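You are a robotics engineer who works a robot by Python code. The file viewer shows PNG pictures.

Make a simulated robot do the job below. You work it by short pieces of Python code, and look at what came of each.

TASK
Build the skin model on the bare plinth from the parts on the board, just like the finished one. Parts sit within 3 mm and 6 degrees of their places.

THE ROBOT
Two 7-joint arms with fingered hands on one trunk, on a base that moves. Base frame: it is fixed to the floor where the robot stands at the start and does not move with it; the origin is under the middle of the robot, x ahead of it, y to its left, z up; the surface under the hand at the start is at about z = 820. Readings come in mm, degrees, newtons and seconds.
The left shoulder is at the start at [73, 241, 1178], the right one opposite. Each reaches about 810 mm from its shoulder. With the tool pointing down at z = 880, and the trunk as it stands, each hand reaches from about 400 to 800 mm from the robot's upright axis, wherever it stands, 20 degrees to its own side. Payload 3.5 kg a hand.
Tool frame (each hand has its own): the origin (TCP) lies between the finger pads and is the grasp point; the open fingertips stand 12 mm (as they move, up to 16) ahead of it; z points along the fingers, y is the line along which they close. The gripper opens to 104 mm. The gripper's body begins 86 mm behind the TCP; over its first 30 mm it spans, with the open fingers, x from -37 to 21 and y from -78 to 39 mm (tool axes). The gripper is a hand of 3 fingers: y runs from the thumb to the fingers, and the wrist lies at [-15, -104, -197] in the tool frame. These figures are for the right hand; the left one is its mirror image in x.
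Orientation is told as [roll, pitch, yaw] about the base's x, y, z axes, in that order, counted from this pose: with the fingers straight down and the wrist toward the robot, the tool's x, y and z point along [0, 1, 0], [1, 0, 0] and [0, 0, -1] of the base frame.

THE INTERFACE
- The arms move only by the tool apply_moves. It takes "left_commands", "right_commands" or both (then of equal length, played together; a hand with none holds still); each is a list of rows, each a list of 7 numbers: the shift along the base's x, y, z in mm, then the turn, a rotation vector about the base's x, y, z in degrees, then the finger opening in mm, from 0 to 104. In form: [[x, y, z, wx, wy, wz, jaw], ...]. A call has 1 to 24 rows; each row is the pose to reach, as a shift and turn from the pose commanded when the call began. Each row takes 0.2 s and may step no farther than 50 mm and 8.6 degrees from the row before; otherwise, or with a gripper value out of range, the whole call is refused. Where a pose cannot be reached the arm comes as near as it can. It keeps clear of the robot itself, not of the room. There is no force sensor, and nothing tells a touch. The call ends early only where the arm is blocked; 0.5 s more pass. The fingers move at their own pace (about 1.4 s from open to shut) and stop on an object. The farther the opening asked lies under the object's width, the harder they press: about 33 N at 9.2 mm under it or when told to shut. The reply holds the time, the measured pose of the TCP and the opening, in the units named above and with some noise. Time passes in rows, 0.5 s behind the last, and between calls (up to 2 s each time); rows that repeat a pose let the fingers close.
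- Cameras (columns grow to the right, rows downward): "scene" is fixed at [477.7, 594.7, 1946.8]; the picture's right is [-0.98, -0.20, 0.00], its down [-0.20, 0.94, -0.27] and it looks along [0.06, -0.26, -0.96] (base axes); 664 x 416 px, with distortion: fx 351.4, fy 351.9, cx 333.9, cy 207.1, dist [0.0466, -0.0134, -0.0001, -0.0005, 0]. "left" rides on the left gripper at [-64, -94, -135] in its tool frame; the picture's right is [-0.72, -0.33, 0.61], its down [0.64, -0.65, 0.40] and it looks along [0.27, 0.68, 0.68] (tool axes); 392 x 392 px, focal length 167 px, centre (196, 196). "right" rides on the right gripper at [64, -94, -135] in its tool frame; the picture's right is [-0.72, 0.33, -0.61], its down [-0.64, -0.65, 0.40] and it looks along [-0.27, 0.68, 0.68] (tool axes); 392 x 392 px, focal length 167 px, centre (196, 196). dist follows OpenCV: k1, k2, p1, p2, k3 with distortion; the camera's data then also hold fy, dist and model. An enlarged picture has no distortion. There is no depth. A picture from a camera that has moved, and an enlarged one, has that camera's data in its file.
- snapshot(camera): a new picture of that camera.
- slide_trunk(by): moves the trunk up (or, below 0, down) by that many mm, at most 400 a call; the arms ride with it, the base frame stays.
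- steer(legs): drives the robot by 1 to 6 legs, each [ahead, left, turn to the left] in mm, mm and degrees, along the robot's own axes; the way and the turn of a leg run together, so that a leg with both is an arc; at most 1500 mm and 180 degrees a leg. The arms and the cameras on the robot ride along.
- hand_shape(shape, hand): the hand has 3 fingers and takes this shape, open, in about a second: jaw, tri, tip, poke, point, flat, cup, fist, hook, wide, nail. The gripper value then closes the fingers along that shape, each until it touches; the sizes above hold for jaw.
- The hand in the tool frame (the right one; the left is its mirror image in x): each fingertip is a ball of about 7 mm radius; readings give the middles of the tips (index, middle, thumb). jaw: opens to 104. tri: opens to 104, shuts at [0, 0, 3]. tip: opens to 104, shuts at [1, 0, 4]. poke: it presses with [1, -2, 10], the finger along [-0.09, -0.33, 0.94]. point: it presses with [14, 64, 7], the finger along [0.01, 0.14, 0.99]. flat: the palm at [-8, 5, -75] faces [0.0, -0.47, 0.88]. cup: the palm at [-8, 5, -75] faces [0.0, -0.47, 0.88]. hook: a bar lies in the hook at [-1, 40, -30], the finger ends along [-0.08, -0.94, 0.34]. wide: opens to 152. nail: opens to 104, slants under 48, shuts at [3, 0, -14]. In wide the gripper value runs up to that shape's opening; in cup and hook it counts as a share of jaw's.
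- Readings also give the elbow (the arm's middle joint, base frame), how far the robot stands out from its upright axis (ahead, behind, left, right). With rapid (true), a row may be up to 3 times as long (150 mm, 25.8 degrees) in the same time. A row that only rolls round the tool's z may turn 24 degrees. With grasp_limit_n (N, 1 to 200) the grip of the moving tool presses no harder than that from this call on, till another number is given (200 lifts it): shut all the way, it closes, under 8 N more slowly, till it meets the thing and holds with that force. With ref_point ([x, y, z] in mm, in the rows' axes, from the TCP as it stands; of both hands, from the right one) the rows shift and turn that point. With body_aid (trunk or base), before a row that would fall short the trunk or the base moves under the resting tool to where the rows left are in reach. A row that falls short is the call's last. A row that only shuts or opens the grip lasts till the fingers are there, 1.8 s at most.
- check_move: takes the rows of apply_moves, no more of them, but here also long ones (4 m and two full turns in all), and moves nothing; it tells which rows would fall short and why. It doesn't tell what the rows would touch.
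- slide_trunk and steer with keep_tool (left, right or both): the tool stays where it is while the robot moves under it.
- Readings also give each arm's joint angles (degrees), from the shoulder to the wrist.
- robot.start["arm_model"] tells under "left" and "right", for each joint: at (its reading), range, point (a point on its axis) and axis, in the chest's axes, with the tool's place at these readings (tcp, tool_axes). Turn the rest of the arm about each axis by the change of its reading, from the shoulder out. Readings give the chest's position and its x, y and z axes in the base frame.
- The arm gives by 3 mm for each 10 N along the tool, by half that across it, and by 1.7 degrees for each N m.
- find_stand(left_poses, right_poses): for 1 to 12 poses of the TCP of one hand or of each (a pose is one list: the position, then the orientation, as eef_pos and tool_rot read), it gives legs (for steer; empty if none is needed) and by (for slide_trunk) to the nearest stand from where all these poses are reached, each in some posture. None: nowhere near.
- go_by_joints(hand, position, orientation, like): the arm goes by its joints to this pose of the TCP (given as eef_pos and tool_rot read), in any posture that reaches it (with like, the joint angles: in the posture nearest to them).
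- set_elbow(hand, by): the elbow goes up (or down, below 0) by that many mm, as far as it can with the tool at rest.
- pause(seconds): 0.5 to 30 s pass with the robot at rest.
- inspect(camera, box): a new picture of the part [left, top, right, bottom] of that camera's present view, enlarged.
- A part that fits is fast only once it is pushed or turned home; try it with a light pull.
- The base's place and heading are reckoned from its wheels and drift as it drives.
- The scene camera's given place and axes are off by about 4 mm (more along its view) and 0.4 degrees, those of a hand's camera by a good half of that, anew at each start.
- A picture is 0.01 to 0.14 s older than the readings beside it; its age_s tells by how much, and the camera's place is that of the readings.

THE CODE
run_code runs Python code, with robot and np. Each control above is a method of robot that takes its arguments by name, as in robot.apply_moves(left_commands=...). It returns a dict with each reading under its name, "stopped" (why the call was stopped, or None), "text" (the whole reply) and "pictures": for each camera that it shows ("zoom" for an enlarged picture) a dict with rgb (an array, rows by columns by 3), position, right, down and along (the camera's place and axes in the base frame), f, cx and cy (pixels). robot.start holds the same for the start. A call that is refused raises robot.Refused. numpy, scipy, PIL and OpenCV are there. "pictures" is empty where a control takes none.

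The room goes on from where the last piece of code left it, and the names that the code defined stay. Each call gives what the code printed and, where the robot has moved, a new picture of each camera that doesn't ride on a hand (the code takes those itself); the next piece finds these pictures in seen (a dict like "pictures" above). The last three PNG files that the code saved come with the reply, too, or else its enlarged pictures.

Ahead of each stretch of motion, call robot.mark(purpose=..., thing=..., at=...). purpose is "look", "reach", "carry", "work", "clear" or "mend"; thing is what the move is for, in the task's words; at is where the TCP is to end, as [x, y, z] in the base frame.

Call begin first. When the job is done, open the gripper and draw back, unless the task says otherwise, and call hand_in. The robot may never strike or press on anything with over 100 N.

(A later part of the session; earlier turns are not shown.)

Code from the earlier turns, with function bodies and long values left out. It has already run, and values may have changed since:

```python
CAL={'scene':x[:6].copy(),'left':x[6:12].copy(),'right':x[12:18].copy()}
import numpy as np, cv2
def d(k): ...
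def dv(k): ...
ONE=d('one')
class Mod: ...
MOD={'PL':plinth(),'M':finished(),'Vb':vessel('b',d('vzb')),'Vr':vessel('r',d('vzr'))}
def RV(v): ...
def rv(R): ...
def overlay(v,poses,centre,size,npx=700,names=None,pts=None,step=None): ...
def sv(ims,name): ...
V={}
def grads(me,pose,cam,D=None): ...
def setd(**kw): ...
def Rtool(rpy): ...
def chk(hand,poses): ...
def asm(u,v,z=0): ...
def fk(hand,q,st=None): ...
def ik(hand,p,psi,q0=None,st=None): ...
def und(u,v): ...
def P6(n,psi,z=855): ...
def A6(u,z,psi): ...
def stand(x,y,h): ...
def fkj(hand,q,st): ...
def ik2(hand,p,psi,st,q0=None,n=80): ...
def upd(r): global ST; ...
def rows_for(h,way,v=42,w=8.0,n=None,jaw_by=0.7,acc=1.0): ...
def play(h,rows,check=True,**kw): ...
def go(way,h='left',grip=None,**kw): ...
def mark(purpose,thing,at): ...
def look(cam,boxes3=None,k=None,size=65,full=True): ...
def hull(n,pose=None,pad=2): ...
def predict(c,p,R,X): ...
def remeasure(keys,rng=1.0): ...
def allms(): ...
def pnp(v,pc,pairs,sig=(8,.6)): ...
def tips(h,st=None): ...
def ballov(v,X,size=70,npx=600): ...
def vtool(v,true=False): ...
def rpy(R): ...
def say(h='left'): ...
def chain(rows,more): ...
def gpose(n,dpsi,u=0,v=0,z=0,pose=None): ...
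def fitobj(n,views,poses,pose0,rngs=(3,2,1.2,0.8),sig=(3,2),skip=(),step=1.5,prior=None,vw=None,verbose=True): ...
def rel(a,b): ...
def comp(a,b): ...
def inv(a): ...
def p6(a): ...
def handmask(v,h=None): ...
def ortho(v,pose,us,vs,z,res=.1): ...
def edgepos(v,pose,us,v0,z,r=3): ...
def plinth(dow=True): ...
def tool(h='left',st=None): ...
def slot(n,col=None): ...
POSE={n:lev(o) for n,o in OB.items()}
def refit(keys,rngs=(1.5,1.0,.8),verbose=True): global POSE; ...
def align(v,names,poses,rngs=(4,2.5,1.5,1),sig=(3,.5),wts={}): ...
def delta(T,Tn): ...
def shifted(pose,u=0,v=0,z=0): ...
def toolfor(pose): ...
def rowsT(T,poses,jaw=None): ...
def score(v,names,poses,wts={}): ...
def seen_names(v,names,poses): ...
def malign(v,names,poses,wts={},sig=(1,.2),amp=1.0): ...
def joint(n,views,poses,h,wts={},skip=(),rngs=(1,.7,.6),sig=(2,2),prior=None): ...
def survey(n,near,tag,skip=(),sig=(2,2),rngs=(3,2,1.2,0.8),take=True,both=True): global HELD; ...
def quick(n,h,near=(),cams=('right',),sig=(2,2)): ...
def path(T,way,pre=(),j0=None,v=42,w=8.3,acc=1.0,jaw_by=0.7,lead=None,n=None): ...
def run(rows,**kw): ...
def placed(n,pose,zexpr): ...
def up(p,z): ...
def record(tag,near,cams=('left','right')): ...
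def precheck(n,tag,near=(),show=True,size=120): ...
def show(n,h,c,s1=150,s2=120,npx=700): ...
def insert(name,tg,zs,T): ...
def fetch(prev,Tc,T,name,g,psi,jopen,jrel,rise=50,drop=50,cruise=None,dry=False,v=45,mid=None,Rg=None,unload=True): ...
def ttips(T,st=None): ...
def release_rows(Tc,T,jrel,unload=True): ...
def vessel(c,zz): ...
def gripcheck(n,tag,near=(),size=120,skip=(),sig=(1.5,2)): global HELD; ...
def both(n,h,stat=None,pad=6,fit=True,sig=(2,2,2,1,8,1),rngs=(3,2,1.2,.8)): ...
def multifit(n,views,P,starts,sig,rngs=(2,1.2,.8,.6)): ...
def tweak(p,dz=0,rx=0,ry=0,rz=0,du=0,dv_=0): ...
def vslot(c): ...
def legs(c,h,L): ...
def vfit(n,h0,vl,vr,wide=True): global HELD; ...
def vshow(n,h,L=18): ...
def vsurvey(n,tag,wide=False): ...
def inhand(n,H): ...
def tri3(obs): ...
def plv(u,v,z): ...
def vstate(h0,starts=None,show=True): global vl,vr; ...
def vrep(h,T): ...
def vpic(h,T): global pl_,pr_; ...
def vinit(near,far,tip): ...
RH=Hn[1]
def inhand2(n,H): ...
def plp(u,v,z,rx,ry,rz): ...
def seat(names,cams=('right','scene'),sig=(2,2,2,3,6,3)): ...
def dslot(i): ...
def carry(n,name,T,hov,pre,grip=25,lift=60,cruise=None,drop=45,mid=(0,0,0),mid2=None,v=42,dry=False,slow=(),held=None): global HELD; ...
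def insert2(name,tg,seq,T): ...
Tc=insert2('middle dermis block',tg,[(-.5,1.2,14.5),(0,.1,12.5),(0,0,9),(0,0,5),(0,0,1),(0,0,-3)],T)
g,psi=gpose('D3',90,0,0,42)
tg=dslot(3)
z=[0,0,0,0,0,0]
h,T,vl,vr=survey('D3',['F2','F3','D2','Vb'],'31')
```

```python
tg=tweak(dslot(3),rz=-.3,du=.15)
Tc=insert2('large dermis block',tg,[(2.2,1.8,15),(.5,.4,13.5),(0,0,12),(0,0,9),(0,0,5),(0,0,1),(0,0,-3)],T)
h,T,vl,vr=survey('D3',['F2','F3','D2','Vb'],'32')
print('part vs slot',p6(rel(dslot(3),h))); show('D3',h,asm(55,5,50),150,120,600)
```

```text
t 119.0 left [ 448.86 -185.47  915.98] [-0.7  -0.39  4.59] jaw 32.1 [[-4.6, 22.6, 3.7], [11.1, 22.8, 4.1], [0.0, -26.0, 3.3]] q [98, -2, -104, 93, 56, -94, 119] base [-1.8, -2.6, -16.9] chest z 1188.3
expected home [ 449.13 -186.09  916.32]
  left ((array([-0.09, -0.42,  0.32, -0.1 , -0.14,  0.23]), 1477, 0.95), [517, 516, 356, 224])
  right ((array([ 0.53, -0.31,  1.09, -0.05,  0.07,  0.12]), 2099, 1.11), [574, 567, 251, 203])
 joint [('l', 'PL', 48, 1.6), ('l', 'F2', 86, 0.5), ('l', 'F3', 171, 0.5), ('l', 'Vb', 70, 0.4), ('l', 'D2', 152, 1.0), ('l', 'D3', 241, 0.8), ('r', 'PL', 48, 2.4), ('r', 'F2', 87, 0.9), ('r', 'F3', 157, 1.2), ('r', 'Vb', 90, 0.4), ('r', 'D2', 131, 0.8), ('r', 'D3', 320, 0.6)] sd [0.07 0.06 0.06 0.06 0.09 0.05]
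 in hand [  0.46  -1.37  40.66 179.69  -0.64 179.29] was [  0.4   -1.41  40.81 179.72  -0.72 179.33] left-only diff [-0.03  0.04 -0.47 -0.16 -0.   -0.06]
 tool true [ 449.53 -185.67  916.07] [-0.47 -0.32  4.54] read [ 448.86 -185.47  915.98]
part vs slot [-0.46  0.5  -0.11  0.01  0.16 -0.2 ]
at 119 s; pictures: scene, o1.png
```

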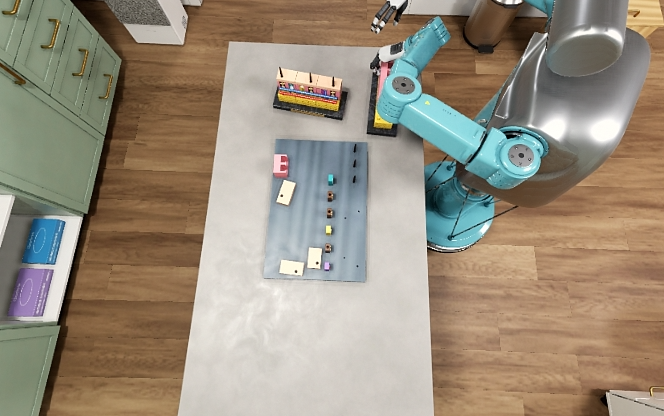

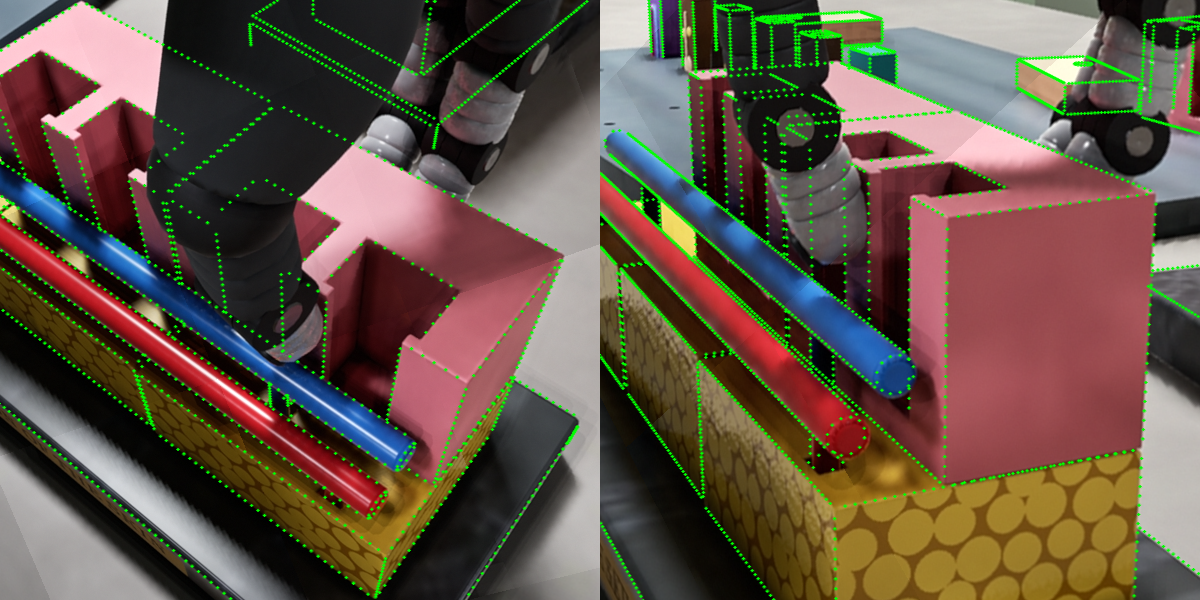

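```python
def fetch(Tc,T,name,g,psi,jopen,jrel,rise=50,drop=50,cruise=None,dry=False,v=45,mid=(0,0,0),mid2=None,Rg=None,unload=True,pre=None):
    "let go of the placed part, rise, travel and come down to the grasp pose g"
    p=T[0]; pre=pre or release_rows(Tc,T,jrel,unload)
    a0=rpy(T[1])[2]; A=up(p,rise); B=up(g,drop); cz=cruise or max(A[2],B[2])+30
    m1=A+(B-A)*.2; m2=A+(B-A)*.8; m1[2]=max(cz-8,A[2]); m2[2]=max(min(cz-8,B[2]+35),B[2]); Rg=psi if Rg is None else Rg; m1=m1+mid; m2=m2+(mid if mid2 is None else mid2)
    way=[(up(np.r_[Tc[0][:2],p[2]],rise),Tc[1],jrel),(m1,a0+(psi-a0)*.2,(jopen+jrel)/2),(m2,a0+(psi-a0)*.85,jopen),(B,Rg,jopen),(g,Rg,jopen)]
    rows=path(Tc,way,pre=pre,v=v,lead=1,acc=1.7); print('rows',len(rows))
    if dry: print(robot.check_move(left_commands=rows[:24])['text']); return rows
    mark('reach',name,g); run(rows); say()
placed('D3',h,d('zp')+d('Hf'))
g,psi=gpose('D1',90,0,0,42); print(g,psi)
fetch(Tc,T,'small dermis block',g,psi,56,54,rise=35,drop=42,cruise=980,mid=np.array([-35,30,0]),mid2=np.array([0,15,0]))
T,v=precheck('D1','33',size=130)
```

```text
[728.4  199.8  877.82] 10.88830518208674
rows 18
t 124.0 left [727.46 200.1  878.53] [-0.11  0.34 10.93] jaw 55.3 [[-5.5, 35.0, 3.4], [10.8, 35.2, 4.4], [-0.2, -35.7, 3.8]] q [96, 50, -107, 75, 57, -53, 70] base [-1.8, -2.6, -16.9] chest z 1187.5
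 left ((array([-0.5 , -0.27, -0.27,  0.09, -0.05,  0.05]), 399, 0.55), [257, 256, 164, 93])
 tool true [728.13 199.97 879.24] [-0.08  0.29 10.8 ] part in tool [  -0.16    0.46   43.42 -179.71   -0.08  179.91]
at 124 s; pictures: scene, o2.png
```

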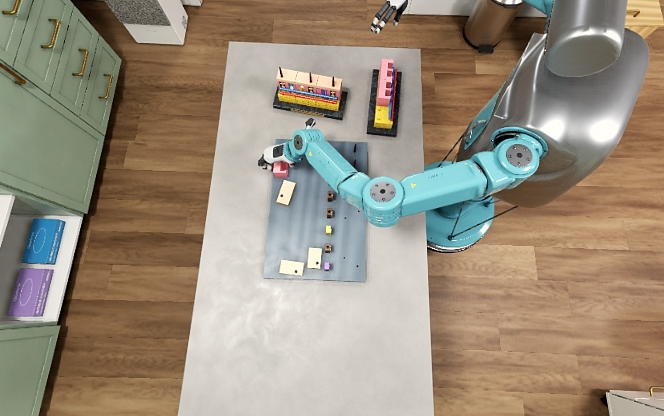

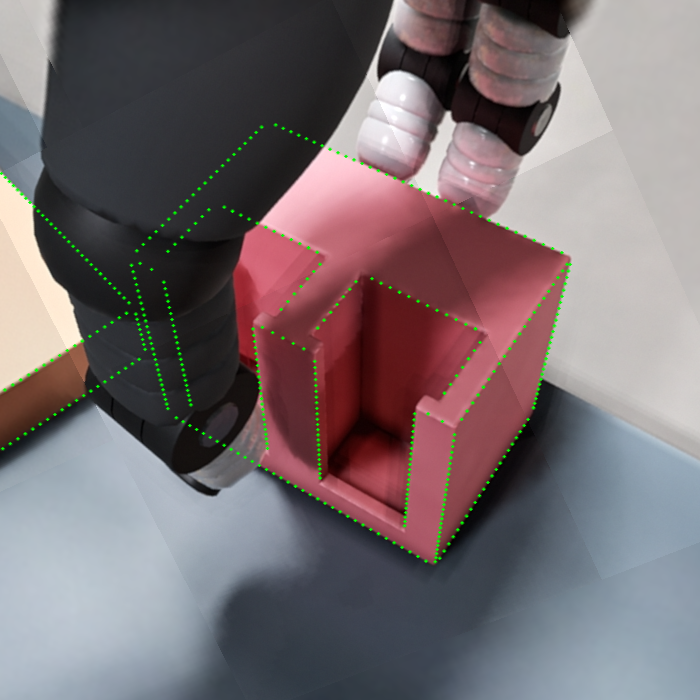

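```python
tg=dslot(1); z=[0,0,0,0,0,0]
carry('D1','small dermis block',T,shifted(tg,-4.5,4.5,16),[z+[0],z+[0]],lift=50,drop=30,cruise=972,mid2=np.array([0,10,0]))
h,T,vl,vr=survey('D1',['F2','F1','D2','Vb'],'34')
print('part vs slot',p6(rel(tg,h))); show('D1',h,asm(-60,5,60),170,150,600)
```

```text
rows 16
t 128.3 left [440.32 -39.47 934.63] [-0.16 -0.06  4.75] jaw 30.6 [[-6.1, 22.8, 4.3], [11.0, 23.2, 3.1], [-0.2, -25.5, 2.6]] q [102, 24, -104, 126, 55, -99, 125] base [-1.8, -2.6, -16.9] chest z 1183.4
  left ((array([ 0.91, -0.4 , -0.66, -0.1 , -0.07,  0.22]), 2580, 1.32), [563, 561, 376, 257])
  right ((array([ 0.79,  0.1 ,  1.06, -0.1 ,  0.02,  0.07]), 2203, 0.98), [608, 373, 262, 243])
 joint [('l', 'PL', 30, 0.8), ('l', 'F2', 91, 1.2), ('l', 'F1', 93, 1.3), ('l', 'Vb', 38, 1.3), ('l', 'D2', 210, 0.8), ('l', 'D1', 247, 0.8), ('r', 'PL', 45, 1.9), ('r', 'F2', 81, 0.7), ('r', 'F1', 79, 0.4), ('r', 'Vb', 57, 0.4), ('r', 'D2', 204, 0.9), ('r', 'D1', 242, 0.6)] sd [0.05 0.06 0.05 0.07 0.1  0.06]
 in hand [  0.33  -1.6   43.6  179.64  -0.68 179.63] was [  -0.16    0.46   43.42 -179.71   -0.08  179.91] left-only diff [-0.07  0.17 -0.24 -0.14  0.06  0.01]
 tool true [440.5  -39.69 934.43] [ 0.07 -0.06  4.65] read [440.32 -39.47 934.63]
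part vs slot [-4.9   3.23 15.32 -0.29  0.75  0.31]
at 128 s; pictures: scene, o1.png
```

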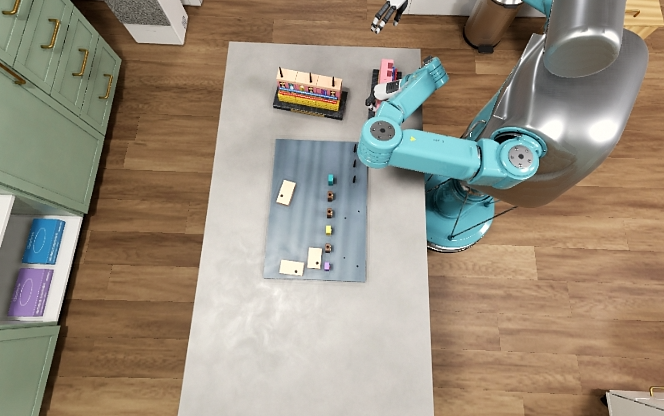

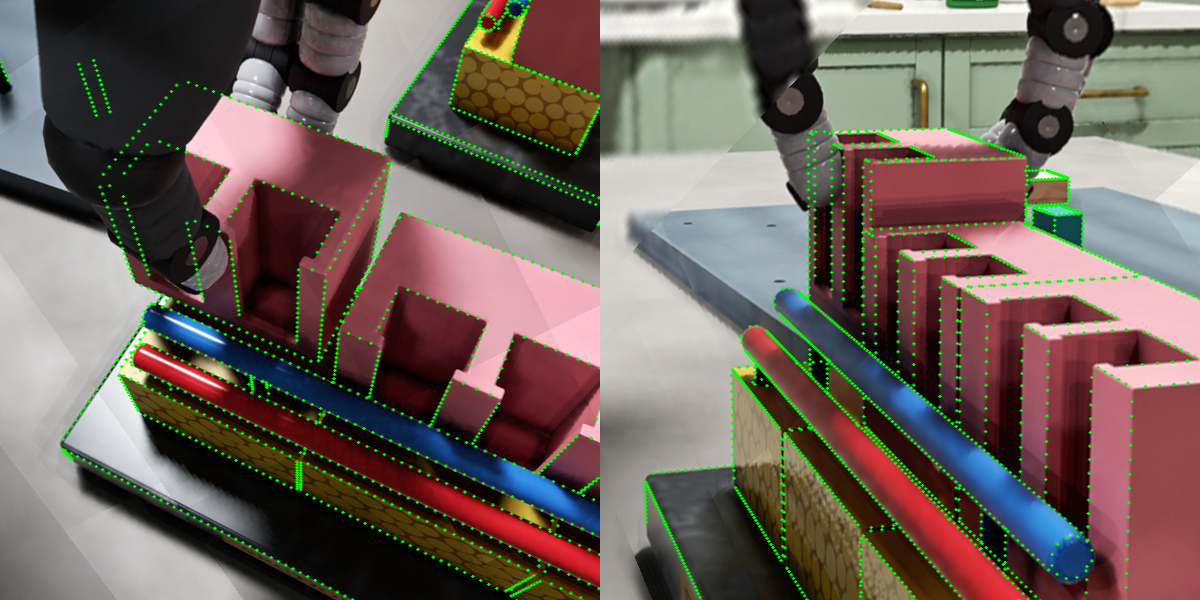

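```python
Tc=insert2('small dermis block',tg,[(-2.2,1.6,14.5),(-.5,.4,13.3),(0,0,12),(0,0,9),(0,0,5),(0,0,1),(0,0,-3)],T)
h,T,vl,vr=survey('D1',['F2','F1','D2','Vb'],'35')
print('part vs slot',p6(rel(tg,h))); show('D1',h,asm(-60,5,50),150,130,600)
```

```text
t 129.8 left [436.5  -43.18 918.8 ] [-0.76 -0.19  4.71] jaw 31.2 [[-6.2, 22.0, 4.1], [11.0, 23.2, 3.1], [0.3, -25.5, 2.7]] q [100, 23, -105, 126, 52, -99, 126] base [-1.8, -2.6, -16.9] chest z 1183.5
expected home [437.41 -44.3  919.12]
  left ((array([ 0.94, -0.39,  0.45, -0.12, -0.18,  0.19]), 2229, 1.13), [528, 523, 397, 286])
  right ((array([ 0.66,  0.05,  1.35, -0.13,  0.04,  0.06]), 2317, 1.01), [619, 337, 256, 234])
 joint [('l', 'PL', 30, 0.3), ('l', 'F2', 95, 0.8), ('l', 'F1', 87, 1.2), ('l', 'Vb', 35, 1.2), ('l', 'D2', 207, 0.6), ('l', 'D1', 151, 0.7), ('r', 'PL', 51, 2.1), ('r', 'F2', 77, 1.0), ('r', 'F1', 82, 1.0), ('r', 'Vb', 58, 0.6), ('r', 'D2', 204, 0.6), ('r', 'D1', 222, 0.6)] sd [0.08 0.09 0.05 0.09 0.12 0.08]
 in hand [  0.25  -1.8   43.15 179.7   -0.62 179.76] was [  0.33  -1.6   43.6  179.64  -0.68 179.63] left-only diff [-0.36  0.43 -0.4   0.08  0.29  0.03]
 tool true [437.17 -43.85 918.88] [-0.44 -0.17  4.64] read [436.5  -43.18 918.8 ]
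part vs slot [-0.56 -0.56  0.23 -0.13  0.17  0.17]
at 130 s; pictures: scene, o1.png
```

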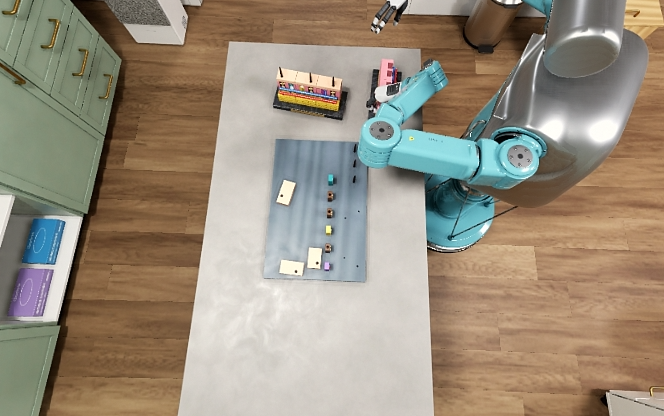

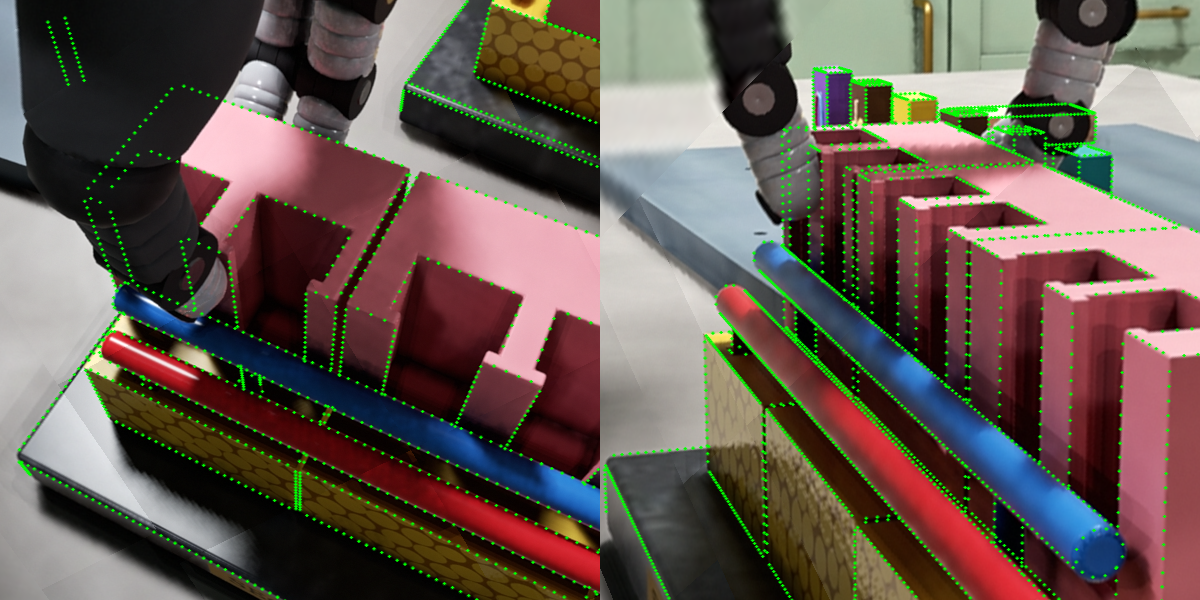

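```python
placed('D1',h,d('zp')+d('Hf'))
g,psi=gpose('T',90,2.4,0,-2); psi=9.4; print(g,psi)
fetch(Tc,T,'sweat gland insert',g,psi,26,52,rise=30,drop=35,cruise=962,mid=np.array([5,0,0]))
ks=record('36',['D1','D2','D3','F1','F2','F3','Vb','Vr'],('right','scene'))
for k in ['l28','r28','l29','r29','l31','r31','l32','r32','l34','r34','l35','r35','l30','l33']: V[k].pop('full',None)
refit(['l30','l31','r31','l32','r32','l34','r34','l35','r35']+ks,(.8,.6),verbose=False)
for n in('F1','F2','F3','D1','D2','D3','Vb','Vr'): print(n,p6(rel(slot(n),POSE[n])))
print({k:round(float(dv(k)),2) for k in ['zb','zp','Hf','Hd','Dd','kx','kw','ky1','ww','iw','id','ih']},CAL['left'])
ims=[]
for n in('D1','D2','D3'):
    im,u,w=ortho(V['s36'],POSE[n],(-40,40),(-24,6),dv('Hd'),res=.125); im=im[::-1].copy()
    for a in(-26.5,-3.5,3.5,26.5):
        for b in(-17,-2): cv2.drawMarker(im,(int((a+40)*8),int((6-b)*8)),(0,255,0),cv2.MARKER_CROSS,8,1)
    ims.append(im)
sv(ims,'o1')
T,v=precheck('T','37',size=90)
```

```text
[559.2  210.52 876.34] 9.4
rows 13
t 133.6 left [558.73 211.68 875.25] [-0.14  0.3   9.47] jaw 23.9 [[-6.5, 21.1, 4.3], [10.5, 19.9, 4.2], [0.0, -21.7, 3.0]] q [100, 72, -116, 122, 38, -67, 94] base [-1.8, -2.6, -16.9] chest z 1185.9
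  right ((array([ 0.62, -0.41,  1.1 , -0.13,  0.07, -0.01]), 2613, 1.02), [629, 395, 265, 258])
F1 [-0.12  0.45  0.    0.    0.   -0.11]
F2 [ 0.01  0.64  0.    0.    0.   -0.11]
F3 [0.43 0.37 0.   0.   0.   0.57]
D1 [-0.95  0.29  0.    0.    0.   -0.6 ]
D2 [ 0.31  0.23  0.    0.    0.   -0.25]
D3 [-0.2   0.76  0.    0.    0.    0.47]
Vb [ 0.54  0.18  0.    0.    0.   -0.02]
Vr [0.1  0.45 0.   0.   0.   0.03]
{'zb': 835.22, 'zp': 841.4, 'Hf': 33.72, 'Hd': 47.76, 'Dd': 39.63, 'kx': 15.0, 'kw': 23.0, 'ky1': -1.95, 'ww': 18.15, 'iw': 21.47, 'id': 13.3, 'ih': 42.63} [-0.04  2.97 -3.53  0.22  0.05 -0.05]
 left ((array([-0.1 , -0.06,  0.41, -0.01,  0.05,  0.04]), 741, 0.84), [261, 261, 260, 225])
 tool true [558.53 211.89 875.61] [-0.18  0.36  9.41] part in tool [   1.01    0.34   -2.24 -179.65   -0.19 -179.54]
at 134 s; pictures: scene, o1.png, o2.png
```

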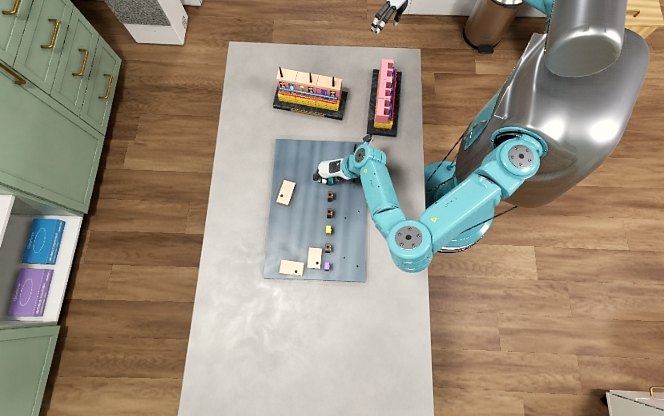

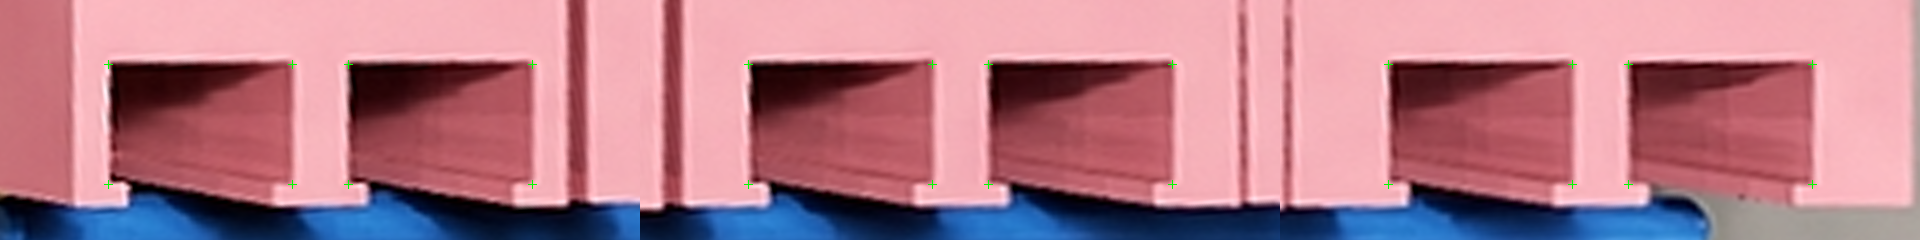

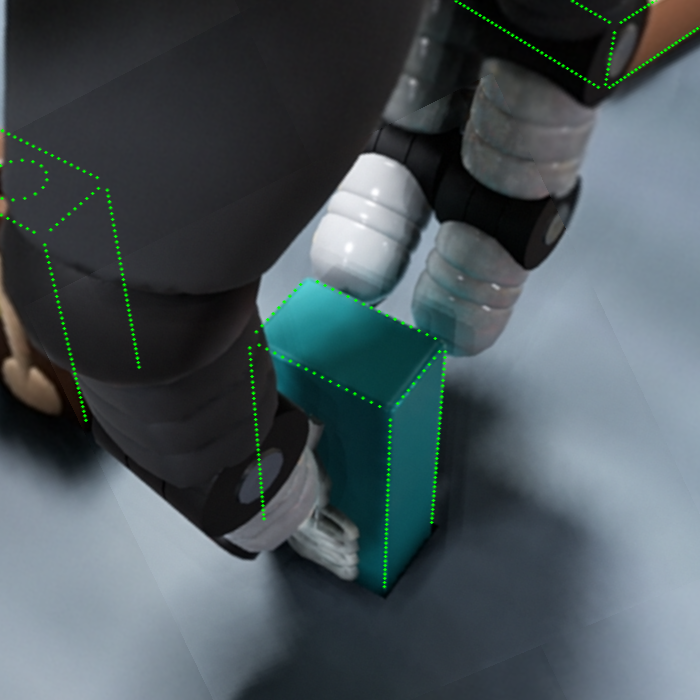

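```python
def pinch_rows(T,n,H,jaws,j0):
    Tg=comp((POSE[n][0],POSE[n][1]),inv(H)); dl=delta(T,Tg); dl[3:]=0
    return [list(dl)+[j0]]+[list(dl)+[j] for j in jaws]
HI=(np.array([2.3,-.3,-2.2]),RH)
pre=pinch_rows(T,'T',HI,[16,12.5,9,9],20); print(pre[0])
rows=chain(pre,[np.r_[0,0,z,0,0,0,9] for z in(2,6,13,24)])
mark('carry','sweat gland insert',asm(-60,.5,135)); play('left',rows,grasp_limit_n=200); say()
POSE.pop('T'); HELD=HI; MOD['T']=insert_mod=None
exec(open('vis.py').read()[open('vis.py').read().index('def insert(hole'):open('vis.py').read().index('def hair')].replace('def insert(','def insmod('))
MOD['T']=insmod(False,46*ONE)
T,h,v,w=both('T',comp(tool(),HELD),pad=10,sig=(2,2,2,3,3,3)); HELD=rel(T,h)
Q={**POSE,'T':h}; pts_=[shifted(h,10.7,-6.7,-z)[0] for z in(46,48,50,52,54,56)]
sv([overlay(v,Q,shifted(h,z=-22)[0],80,700,['T'],pts=pts_),overlay(w,Q,shifted(h,z=-22)[0],90,700,['T'],pts=pts_)],'o1')
```

```text
[np.float64(0.8401353765344766), np.float64(-1.1658457241151439), np.float64(0.03541974190295605), np.float64(0.0), np.float64(0.0), np.float64(0.0), 20]
t 136.5 left [559.59 210.61 900.36] [-0.23  0.3   9.51] jaw 13.7 [[-6.0, 12.9, 3.1], [10.9, 14.5, 3.3], [0.0, -10.4, 1.7]] q [103, 74, -114, 123, 42, -69, 90] base [-1.8, -2.6, -16.9] chest z 1185.9
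 fit T [('l', 67, 0.62), ('r', 75, 1.28)] sd [0.18 0.15 0.16 0.37 0.43 0.38]
 in tool [   3.38    0.96   -2.3   177.75   -0.64 -179.17]
at 136 s; pictures: scene, o1.png
```

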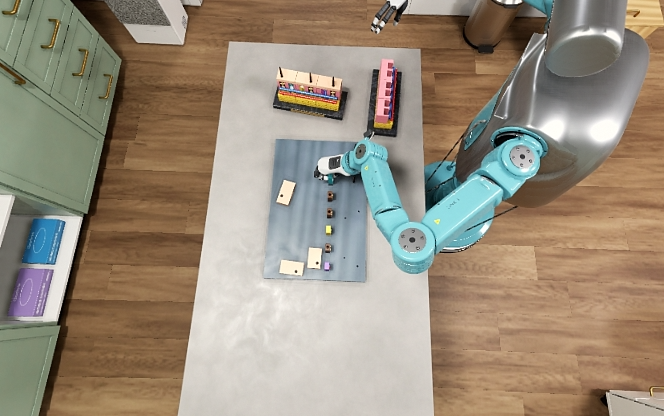

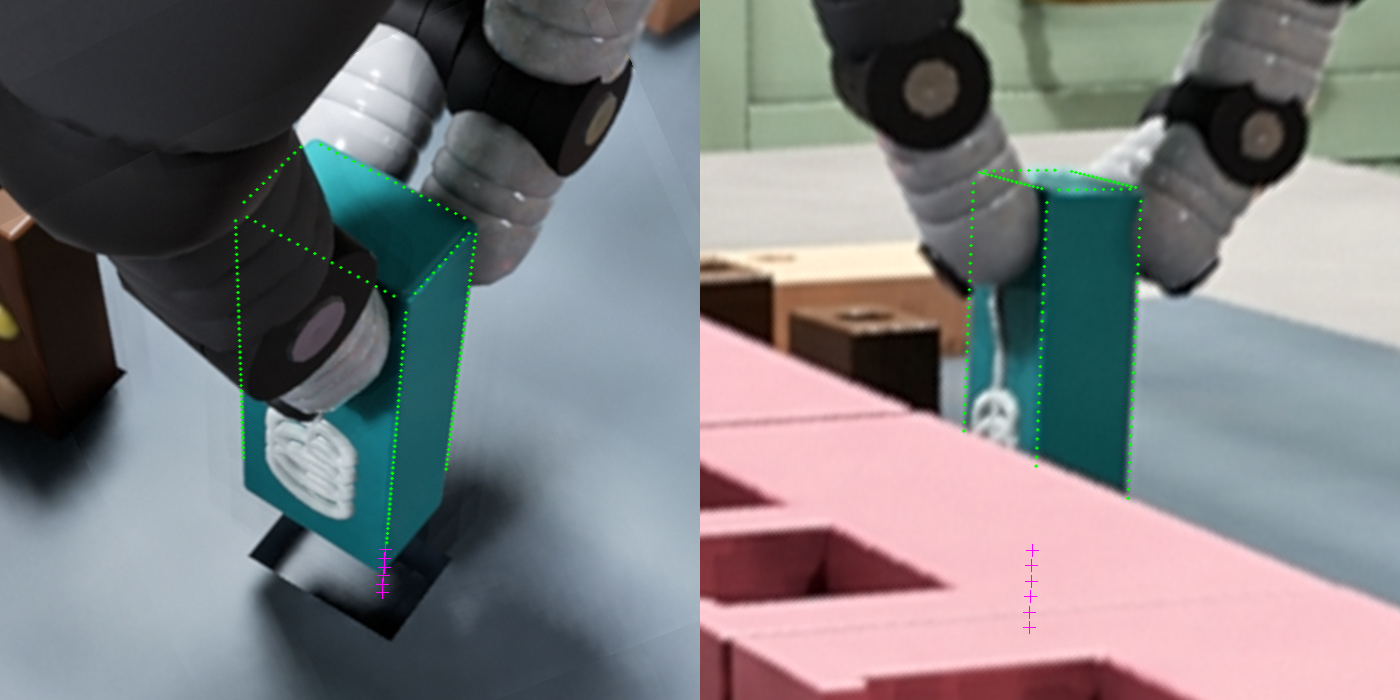

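```python
IL=50.7
def insfull(hole):
    m=Mod(); m.cub(-d('iw')/2,d('iw')/2,-d('id')/2,d('id')/2,-IL*ONE,0*ONE)
    if hole: m.circ(0,0,0,d('ir'))
    return m
MOD['T']=insfull(False)
SLOT={'T':(1,1),'B1':(1,-1),'Y':(2,-1),'B2':(2,1),'P':(3,-1),'B3':(3,1)}
def islot(n):
    "pose of the insert with its foot level with the dermis top"
    i,s=SLOT[n]; return shifted(POSE['D%d'%i],s*dv('kx'),-9.5,dv('Hd')+IL)
tg=islot('T'); tp=toolfor(shifted(tg,z=6)); print(tp[0],rpy(tp[1])); p=T[0]
way=[(up(p,48),T[1],None),((540,140,985),8,None),((465,-10,998),6,None),(up(tp[0],12),tp[1],None),(tp[0],tp[1],None)]
rows=path(T,way,v=40,lead=1.5,acc=2); print(len(rows)); run(rows); say()
def isurvey(n,tag,take=True):
    i=SLOT[n][0]; near=['D%d'%k for k in(1,2,3) if abs(k-i)<=1]
    h,T,vl,vr=survey(n,near,tag,sig=(2,3),take=take)
    e=p6(rel(tg,shifted(h,z=-IL)))+[0,0,IL,0,0,0]; print('foot vs pocket mouth',e); return h,T,vl,vr
h,T,vl,vr=isurvey('T','38'); show('T',h,shifted(h,z=-35)[0],100,100,700)
```

```text
[426.84 -62.87 977.28] [-0.67 -2.24  5.07]
13
t 139.5 left [425.83 -62.91 976.4 ] [-0.68 -2.05  5.32] jaw 14.4 [[-5.8, 11.6, 2.6], [10.9, 14.5, 3.3], [-0.4, -10.6, 0.5]] q [111, 18, -104, 126, 64, -100, 130] base [-1.8, -2.6, -16.9] chest z 1184.2
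  left ((array([ 0.01, -1.39,  0.54,  0.  , -0.01,  0.07]), 2814, 0.92), [674, 673, 308, 163])
  right ((array([ 0.5 , -0.52,  0.75, -0.11,  0.06, -0.03]), 2466, 0.84), [693, 476, 317, 219])
 joint [('l', 'PL', 13, 1.1), ('l', 'D2', 210, 0.7), ('l', 'D1', 151, 0.7), ('l', 'T', 92, 0.6), ('r', 'PL', 52, 1.2), ('r', 'D2', 204, 0.4), ('r', 'D1', 187, 0.6), ('r', 'T', 110, 1.3)] sd [0.1  0.11 0.08 0.16 0.16 0.24]
 in hand [   2.97    1.44   -1.68  176.27   -0.01 -177.22] was [   3.38    0.96   -2.3   177.75   -0.64 -179.17] left-only diff [-0.89  1.51 -0.97 -1.19 -0.71  0.09]
 tool true [426.7  -63.21 976.49] [-0.61 -2.08  5.28] read [425.83 -62.91 976.4 ]
foot vs pocket mouth [ 1.14 -1.11  4.64 -1.62 -0.5  -1.76]
at 140 s; pictures: scene, o1.png
```

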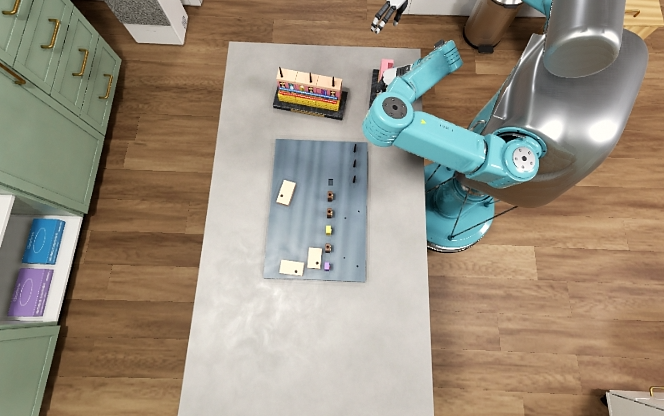

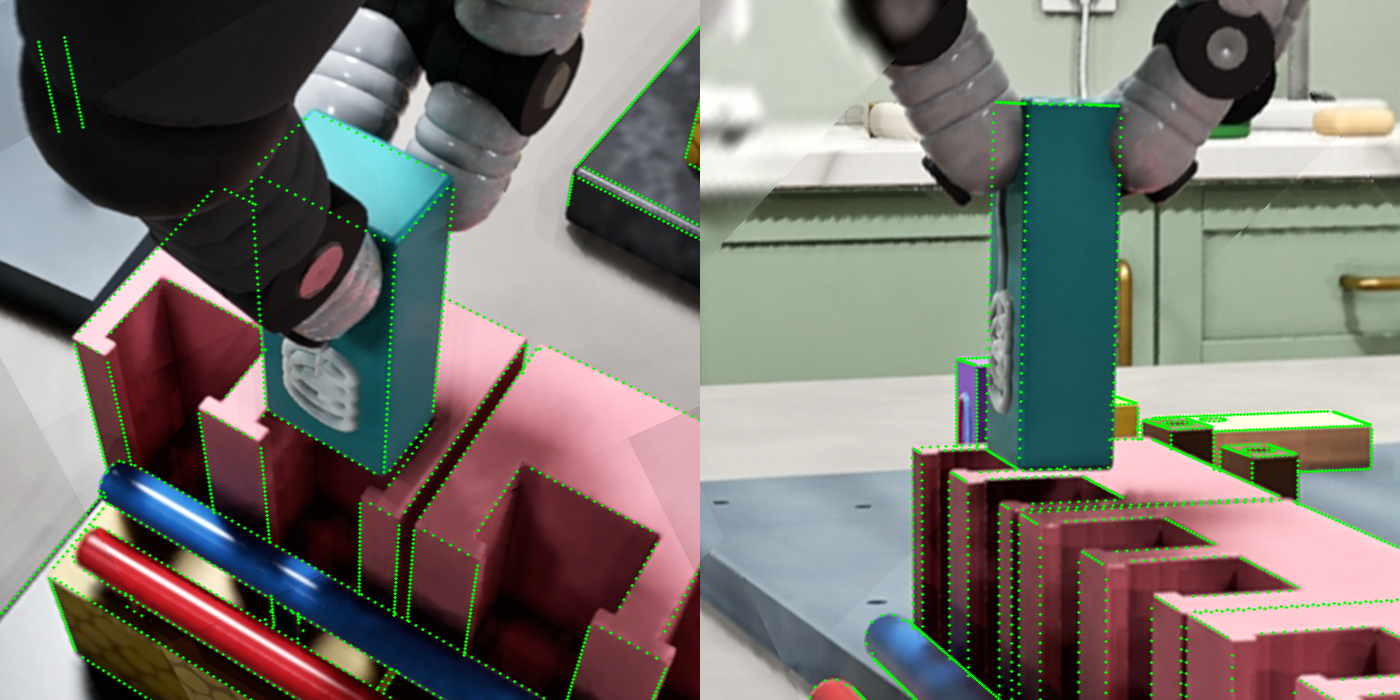

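```python
mark('work','sweat gland insert',toolfor(shifted(tg,z=-37))[0])
rows=rowsT(T,[toolfor(shifted(tg,z=3)),toolfor(shifted(tg,z=1.6))]); rows[0][3:6]=[a*.7 for a in rows[0][3:6]]; play('left',rows); say()
h,T,vl,vr=isurvey('T','39'); show('T',h,shifted(h,z=-45)[0],60,60,500)
```

```text
t 140.3 left [425.9  -61.92 972.93] [-0.09 -4.04  6.96] jaw 14.4 [[-5.8, 11.6, 2.6], [10.9, 14.5, 3.3], [-0.4, -10.6, 0.5]] q [111, 16, -105, 126, 63, -102, 133] base [-1.8, -2.6, -16.9] chest z 1184.2
  left ((array([-1.58, -0.31,  0.4 ,  0.03,  0.1 ,  0.19]), 2803, 0.92), [677, 677, 457, 271])
  right ((array([ 0.53, -0.47,  0.74, -0.11,  0.05, -0.01]), 2393, 0.84), [626, 382, 304, 229])
 joint [('l', 'PL', 13, 0.4), ('l', 'D2', 210, 0.7), ('l', 'D1', 162, 0.7), ('l', 'T', 91, 0.7), ('r', 'PL', 50, 1.2), ('r', 'D2', 164, 0.5), ('r', 'D1', 164, 0.6), ('r', 'T', 113, 1.3)] sd [0.1  0.12 0.09 0.18 0.17 0.23]
 in hand [   2.97    1.46   -1.68  176.27    0.02 -177.21] was [   2.97    1.44   -1.68  176.27   -0.01 -177.22] left-only diff [-1.03  1.84 -1.35 -1.33 -0.7   0.17]
 tool true [426.59 -61.88 973.35] [-0.01 -3.99  6.74] read [425.9  -61.92 972.93]
foot vs pocket mouth [-0.76  0.44  1.55  0.26  0.16 -0.29]
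at 140 s; pictures: scene, o1.png
```

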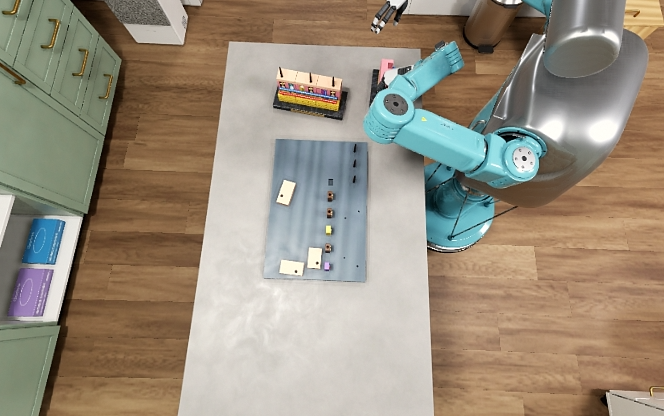

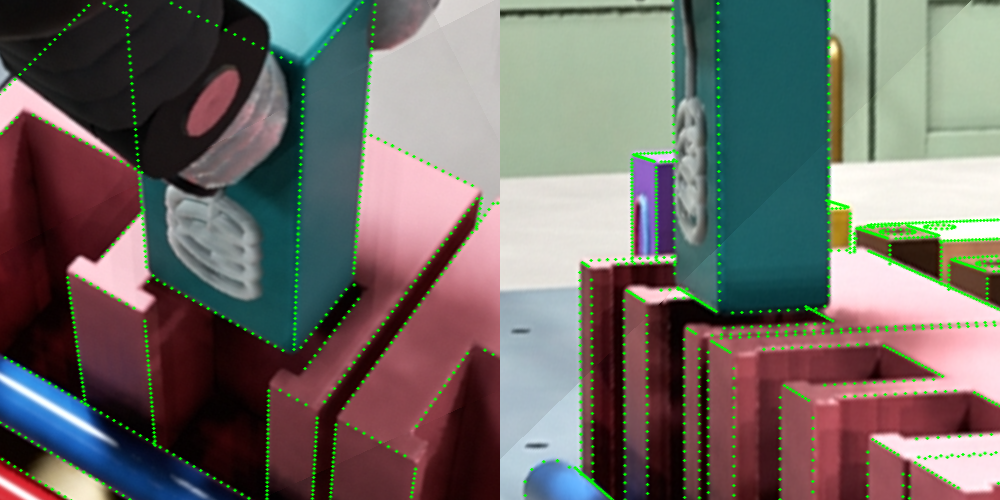

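```python
t2=shifted(tg,-.35,.2,0)
play('left',rowsT(T,[toolfor(shifted(t2,z=z)) for z in(.8,-1.5,-5)])); say(); Tc=toolfor(shifted(t2,z=-5))
h,T,vl,vr=isurvey('T','40'); show('T',h,shifted(h,z=-35)[0],70,70,500)
```

```text
t 141.2 left [425.96 -61.67 966.89] [-0.04 -3.52  6.95] jaw 14.4 [[-5.8, 11.6, 2.6], [10.9, 14.5, 3.3], [-0.4, -10.6, 0.5]] q [110, 16, -106, 125, 63, -101, 133] base [-1.8, -2.6, -16.9] chest z 1184.2
  left ((array([-1.18, -0.78,  0.23, -0.  , -0.01, -0.03]), 2786, 0.95), [657, 657, 322, 254])
  right ((array([ 0.44, -0.47,  0.66, -0.1 ,  0.06, -0.02]), 2498, 0.81), [689, 499, 429, 229])
 joint [('l', 'PL', 14, 0.8), ('l', 'D2', 207, 0.7), ('l', 'D1', 150, 0.8), ('l', 'T', 78, 0.8), ('r', 'PL', 53, 1.2), ('r', 'D2', 207, 0.5), ('r', 'D1', 172, 0.6), ('r', 'T', 87, 0.9)] sd [0.11 0.14 0.1  0.22 0.18 0.24]
 in hand [   2.97    1.45   -1.79  176.25    0.53 -177.18] was [   2.97    1.46   -1.68  176.27    0.02 -177.21] left-only diff [-0.84  1.26 -0.75 -1.08 -0.73  0.41]
 tool true [426.75 -61.9  967.75] [-0.01 -3.55  6.92] read [425.96 -61.67 966.89]
foot vs pocket mouth [-0.27  0.16 -3.95 -0.21 -0.36 -0.17]
at 141 s; pictures: scene, o1.png
```

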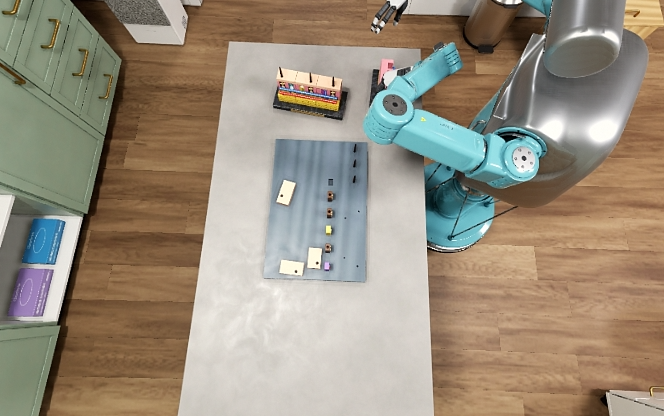

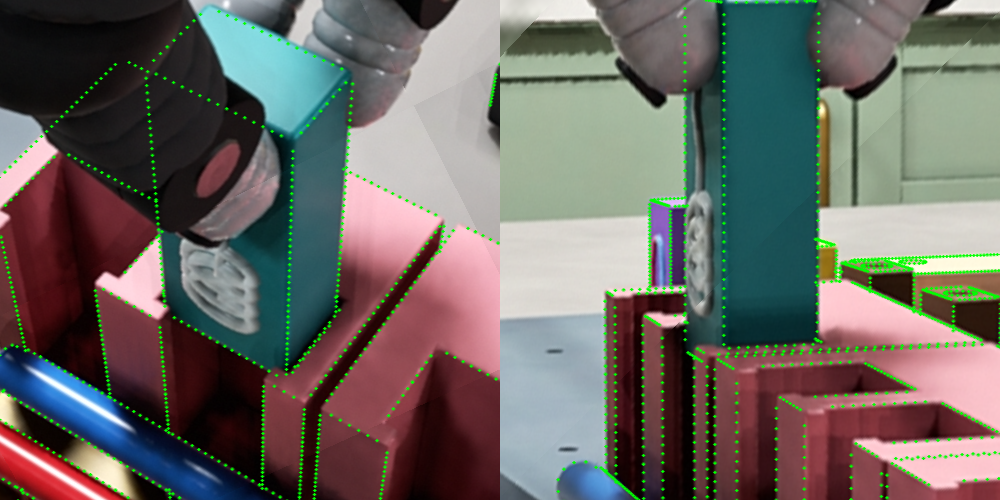

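```python
rows=[[0,0,z,0,0,0,9] for z in(-4,-11,-19,-26,-30,-30)]+[[0,0,-30,0,0,0,24]]
play('left',rows); say(); Tc=(up(Tc[0],-30),Tc[1])
home=shifted(tg,z=-43.8); MOD['T']=insfull(False)
T,h,v,w=both('T',home,pad=6,sig=(1,1,3,2,2,2)); print('top over dermis',p6(rel(tg,h))+[0,0,IL,0,0,0])
Q={**POSE,'T':h}; sv([overlay(v,Q,shifted(h,z=-10)[0],80,600),overlay(w,Q,shifted(h,z=-10)[0],80,600)],'o1')
```

```text
t 143.9 left [426.07 -61.47 937.62] [-0.12 -3.47  6.91] jaw 23.4 [[-7.1, 18.1, 4.2], [10.4, 19.5, 3.3], [-0.5, -19.2, 3.0]] q [107, 15, -109, 124, 58, -100, 135] base [-1.8, -2.6, -16.9] chest z 1185.1
 fit T [('l', 40, 1.81), ('r', 61, 1.4)] sd [0.12 0.13 0.11 0.56 0.48 0.51]
 in tool [   3.35    1.01    6.64  176.2     1.   -174.31]
top over dermis [-0.84  0.44  7.64 -0.34 -0.68 -3.06]
at 144 s; pictures: scene, o1.png
```

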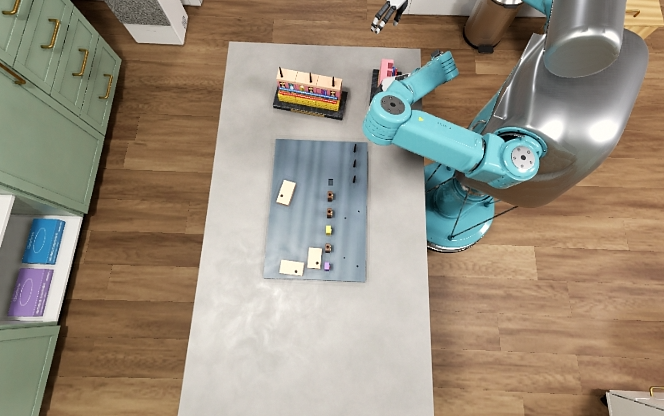

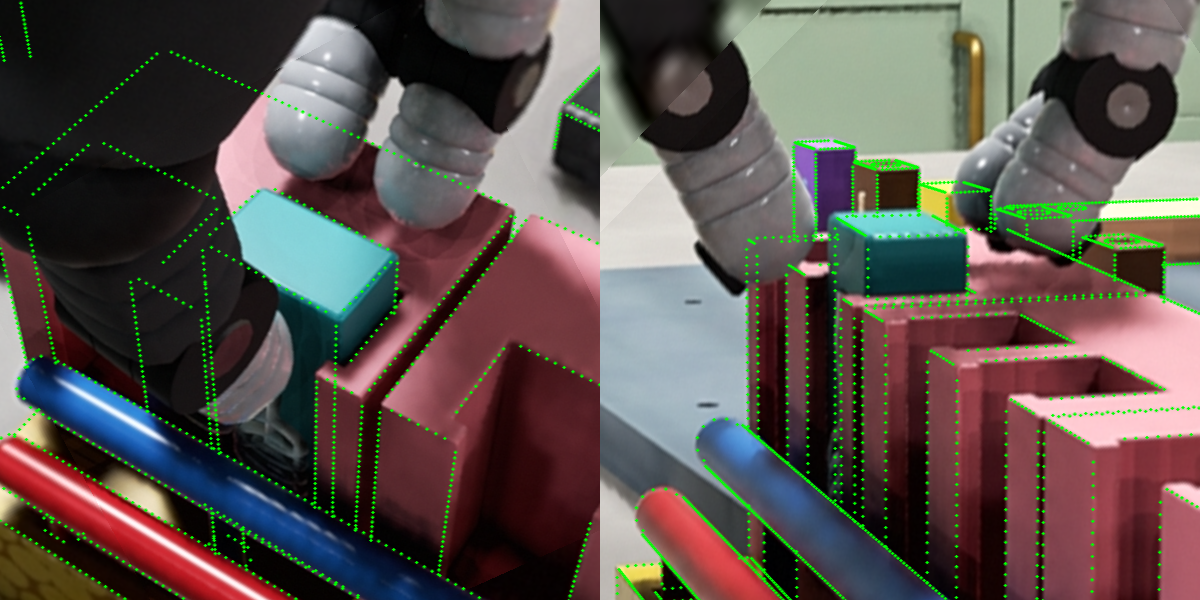

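```python
ITOP=7.6
NAME={'T':'sweat gland insert','B1':'hair follicle insert','B2':'hair follicle insert','B3':'hair follicle insert','Y':'touch receptor insert','P':'capillary insert'}
def iplaced(n,h=None):
    q=shifted(islot(n),z=-IL+ITOP); placed(n,q,d('zp')+d('Hf')+d('Hd')+ITOP*ONE)
iplaced('T')
def ifetch(n,Tc,T,tag,pre=None):
    g,psi=gpose(n,90,2.3,0,-2); psi=9.4; p=T[0]
    way=[(up(np.r_[Tc[0][:2],Tc[0][2]],20),Tc[1],24),(np.r_[p[0]+(500-p[0])*.45,p[1]+(200-p[1])*.35,968],6,26),((max(512,g[0]-22),min(215,g[1]-75),948),9,26)]
    if g[1]>400: way.append(((g[0]-3,g[1]-70,930),9.4,26))
    way+=[(up(g,28),psi,26),(g,psi,26)]
    rows=path(Tc,way,pre=pre or [],v=46,lead=1,acc=1.7); mark('reach',NAME[n],g); run(rows); say()
    v=look('left',[hull(n,pad=6)],'l'+tag); handmask(v); v['tiles']+=look('left',[hull(k) for k in POSE if k!=n],size=130)['tiles']
    malign(v,list(POSE),POSE,{**{k:.5 for k in POSE},'M':.1,n:1}); T=vtool(v,True); hh=fitobj(n,[v],POSE,POSE[n],sig=(.7,.7,.1,1,1,1),rngs=(1.2,.8,.6)); print(' part in tool',p6(rel(T,hh)),'moved',p6(rel(POSE[n],hh)))
    sv([overlay(v,{**POSE,n:hh},(POSE[n][0]+T[0])/2-[0,0,10],80,450,[n])],'o2'); POSE[n]=(hh[0],POSE[n][1]); return T
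def icarry(n,T):
    global HELD,tg
    pre=pinch_rows(T,n,HI,[16,12.5,9,9],20); pre=[[a*.8 for a in r[:6]]+[r[6]] for r in pre]; pre=chain(pre,[np.r_[0,0,z,0,0,0,9] for z in(3,10)])
    HELD=(np.array([2.8,1.2,-1.9]),RH@RV([-3,0,0])); tg=islot(n); tp=toolfor(shifted(tg,z=7)); p=T[0]
    way=[(up(p,42),T[1],None)]
    if p[1]>330: way.append(((max(p[0]-8,512),p[1]-110,955),9,None))
    way+=[((512,150,988),8,None),((tp[0][0]+25,tp[0][1]+min(90,(150-tp[0][1])*.35),1000),6,None),(up(tp[0],11),tp[1],None),(tp[0],tp[1],None)]
    rows=path(T,way,pre=pre,v=46,lead=1,acc=1.7); print('rows',len(rows)); mark('carry',NAME[n],tp[0])
    if len(rows)>24:
        k=len(pre); first=chain(pre,[np.r_[0,0,z,0,0,0,9] for z in(12,24)]); run(first); l=np.array(first[-1][:3]); run(path((T[0]+l,T[1]),[(up(p,55),T[1],None)]+way[1:],v=46,lead=1,acc=1.7))
    else: run(rows)
    POSE.pop(n); MOD[n]=insfull(n[0]=='B'); say()
T=ifetch('B1',Tc,T,'41')
```

```text
t 146.7 left [550.23 266.43 874.6 ] [-0.09  0.27  9.43] jaw 26.8 [[-5.9, 18.7, 4.1], [11.5, 19.4, 3.6], [0.6, -20.7, 2.7]] q [108, 82, -124, 122, 38, -61, 86] base [-1.8, -2.6, -16.9] chest z 1187.4
 fit B1 [('l', 72, 0.87)] sd [0.12 0.12 0.1  0.52 0.65 0.55]
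 part in tool [   2.52   -0.34   -1.49 -179.79   -0.12 -179.88] moved [-0.02  0.03 -0.   -0.05  0.03  0.76]
at 147 s; pictures: scene, o2.png
```

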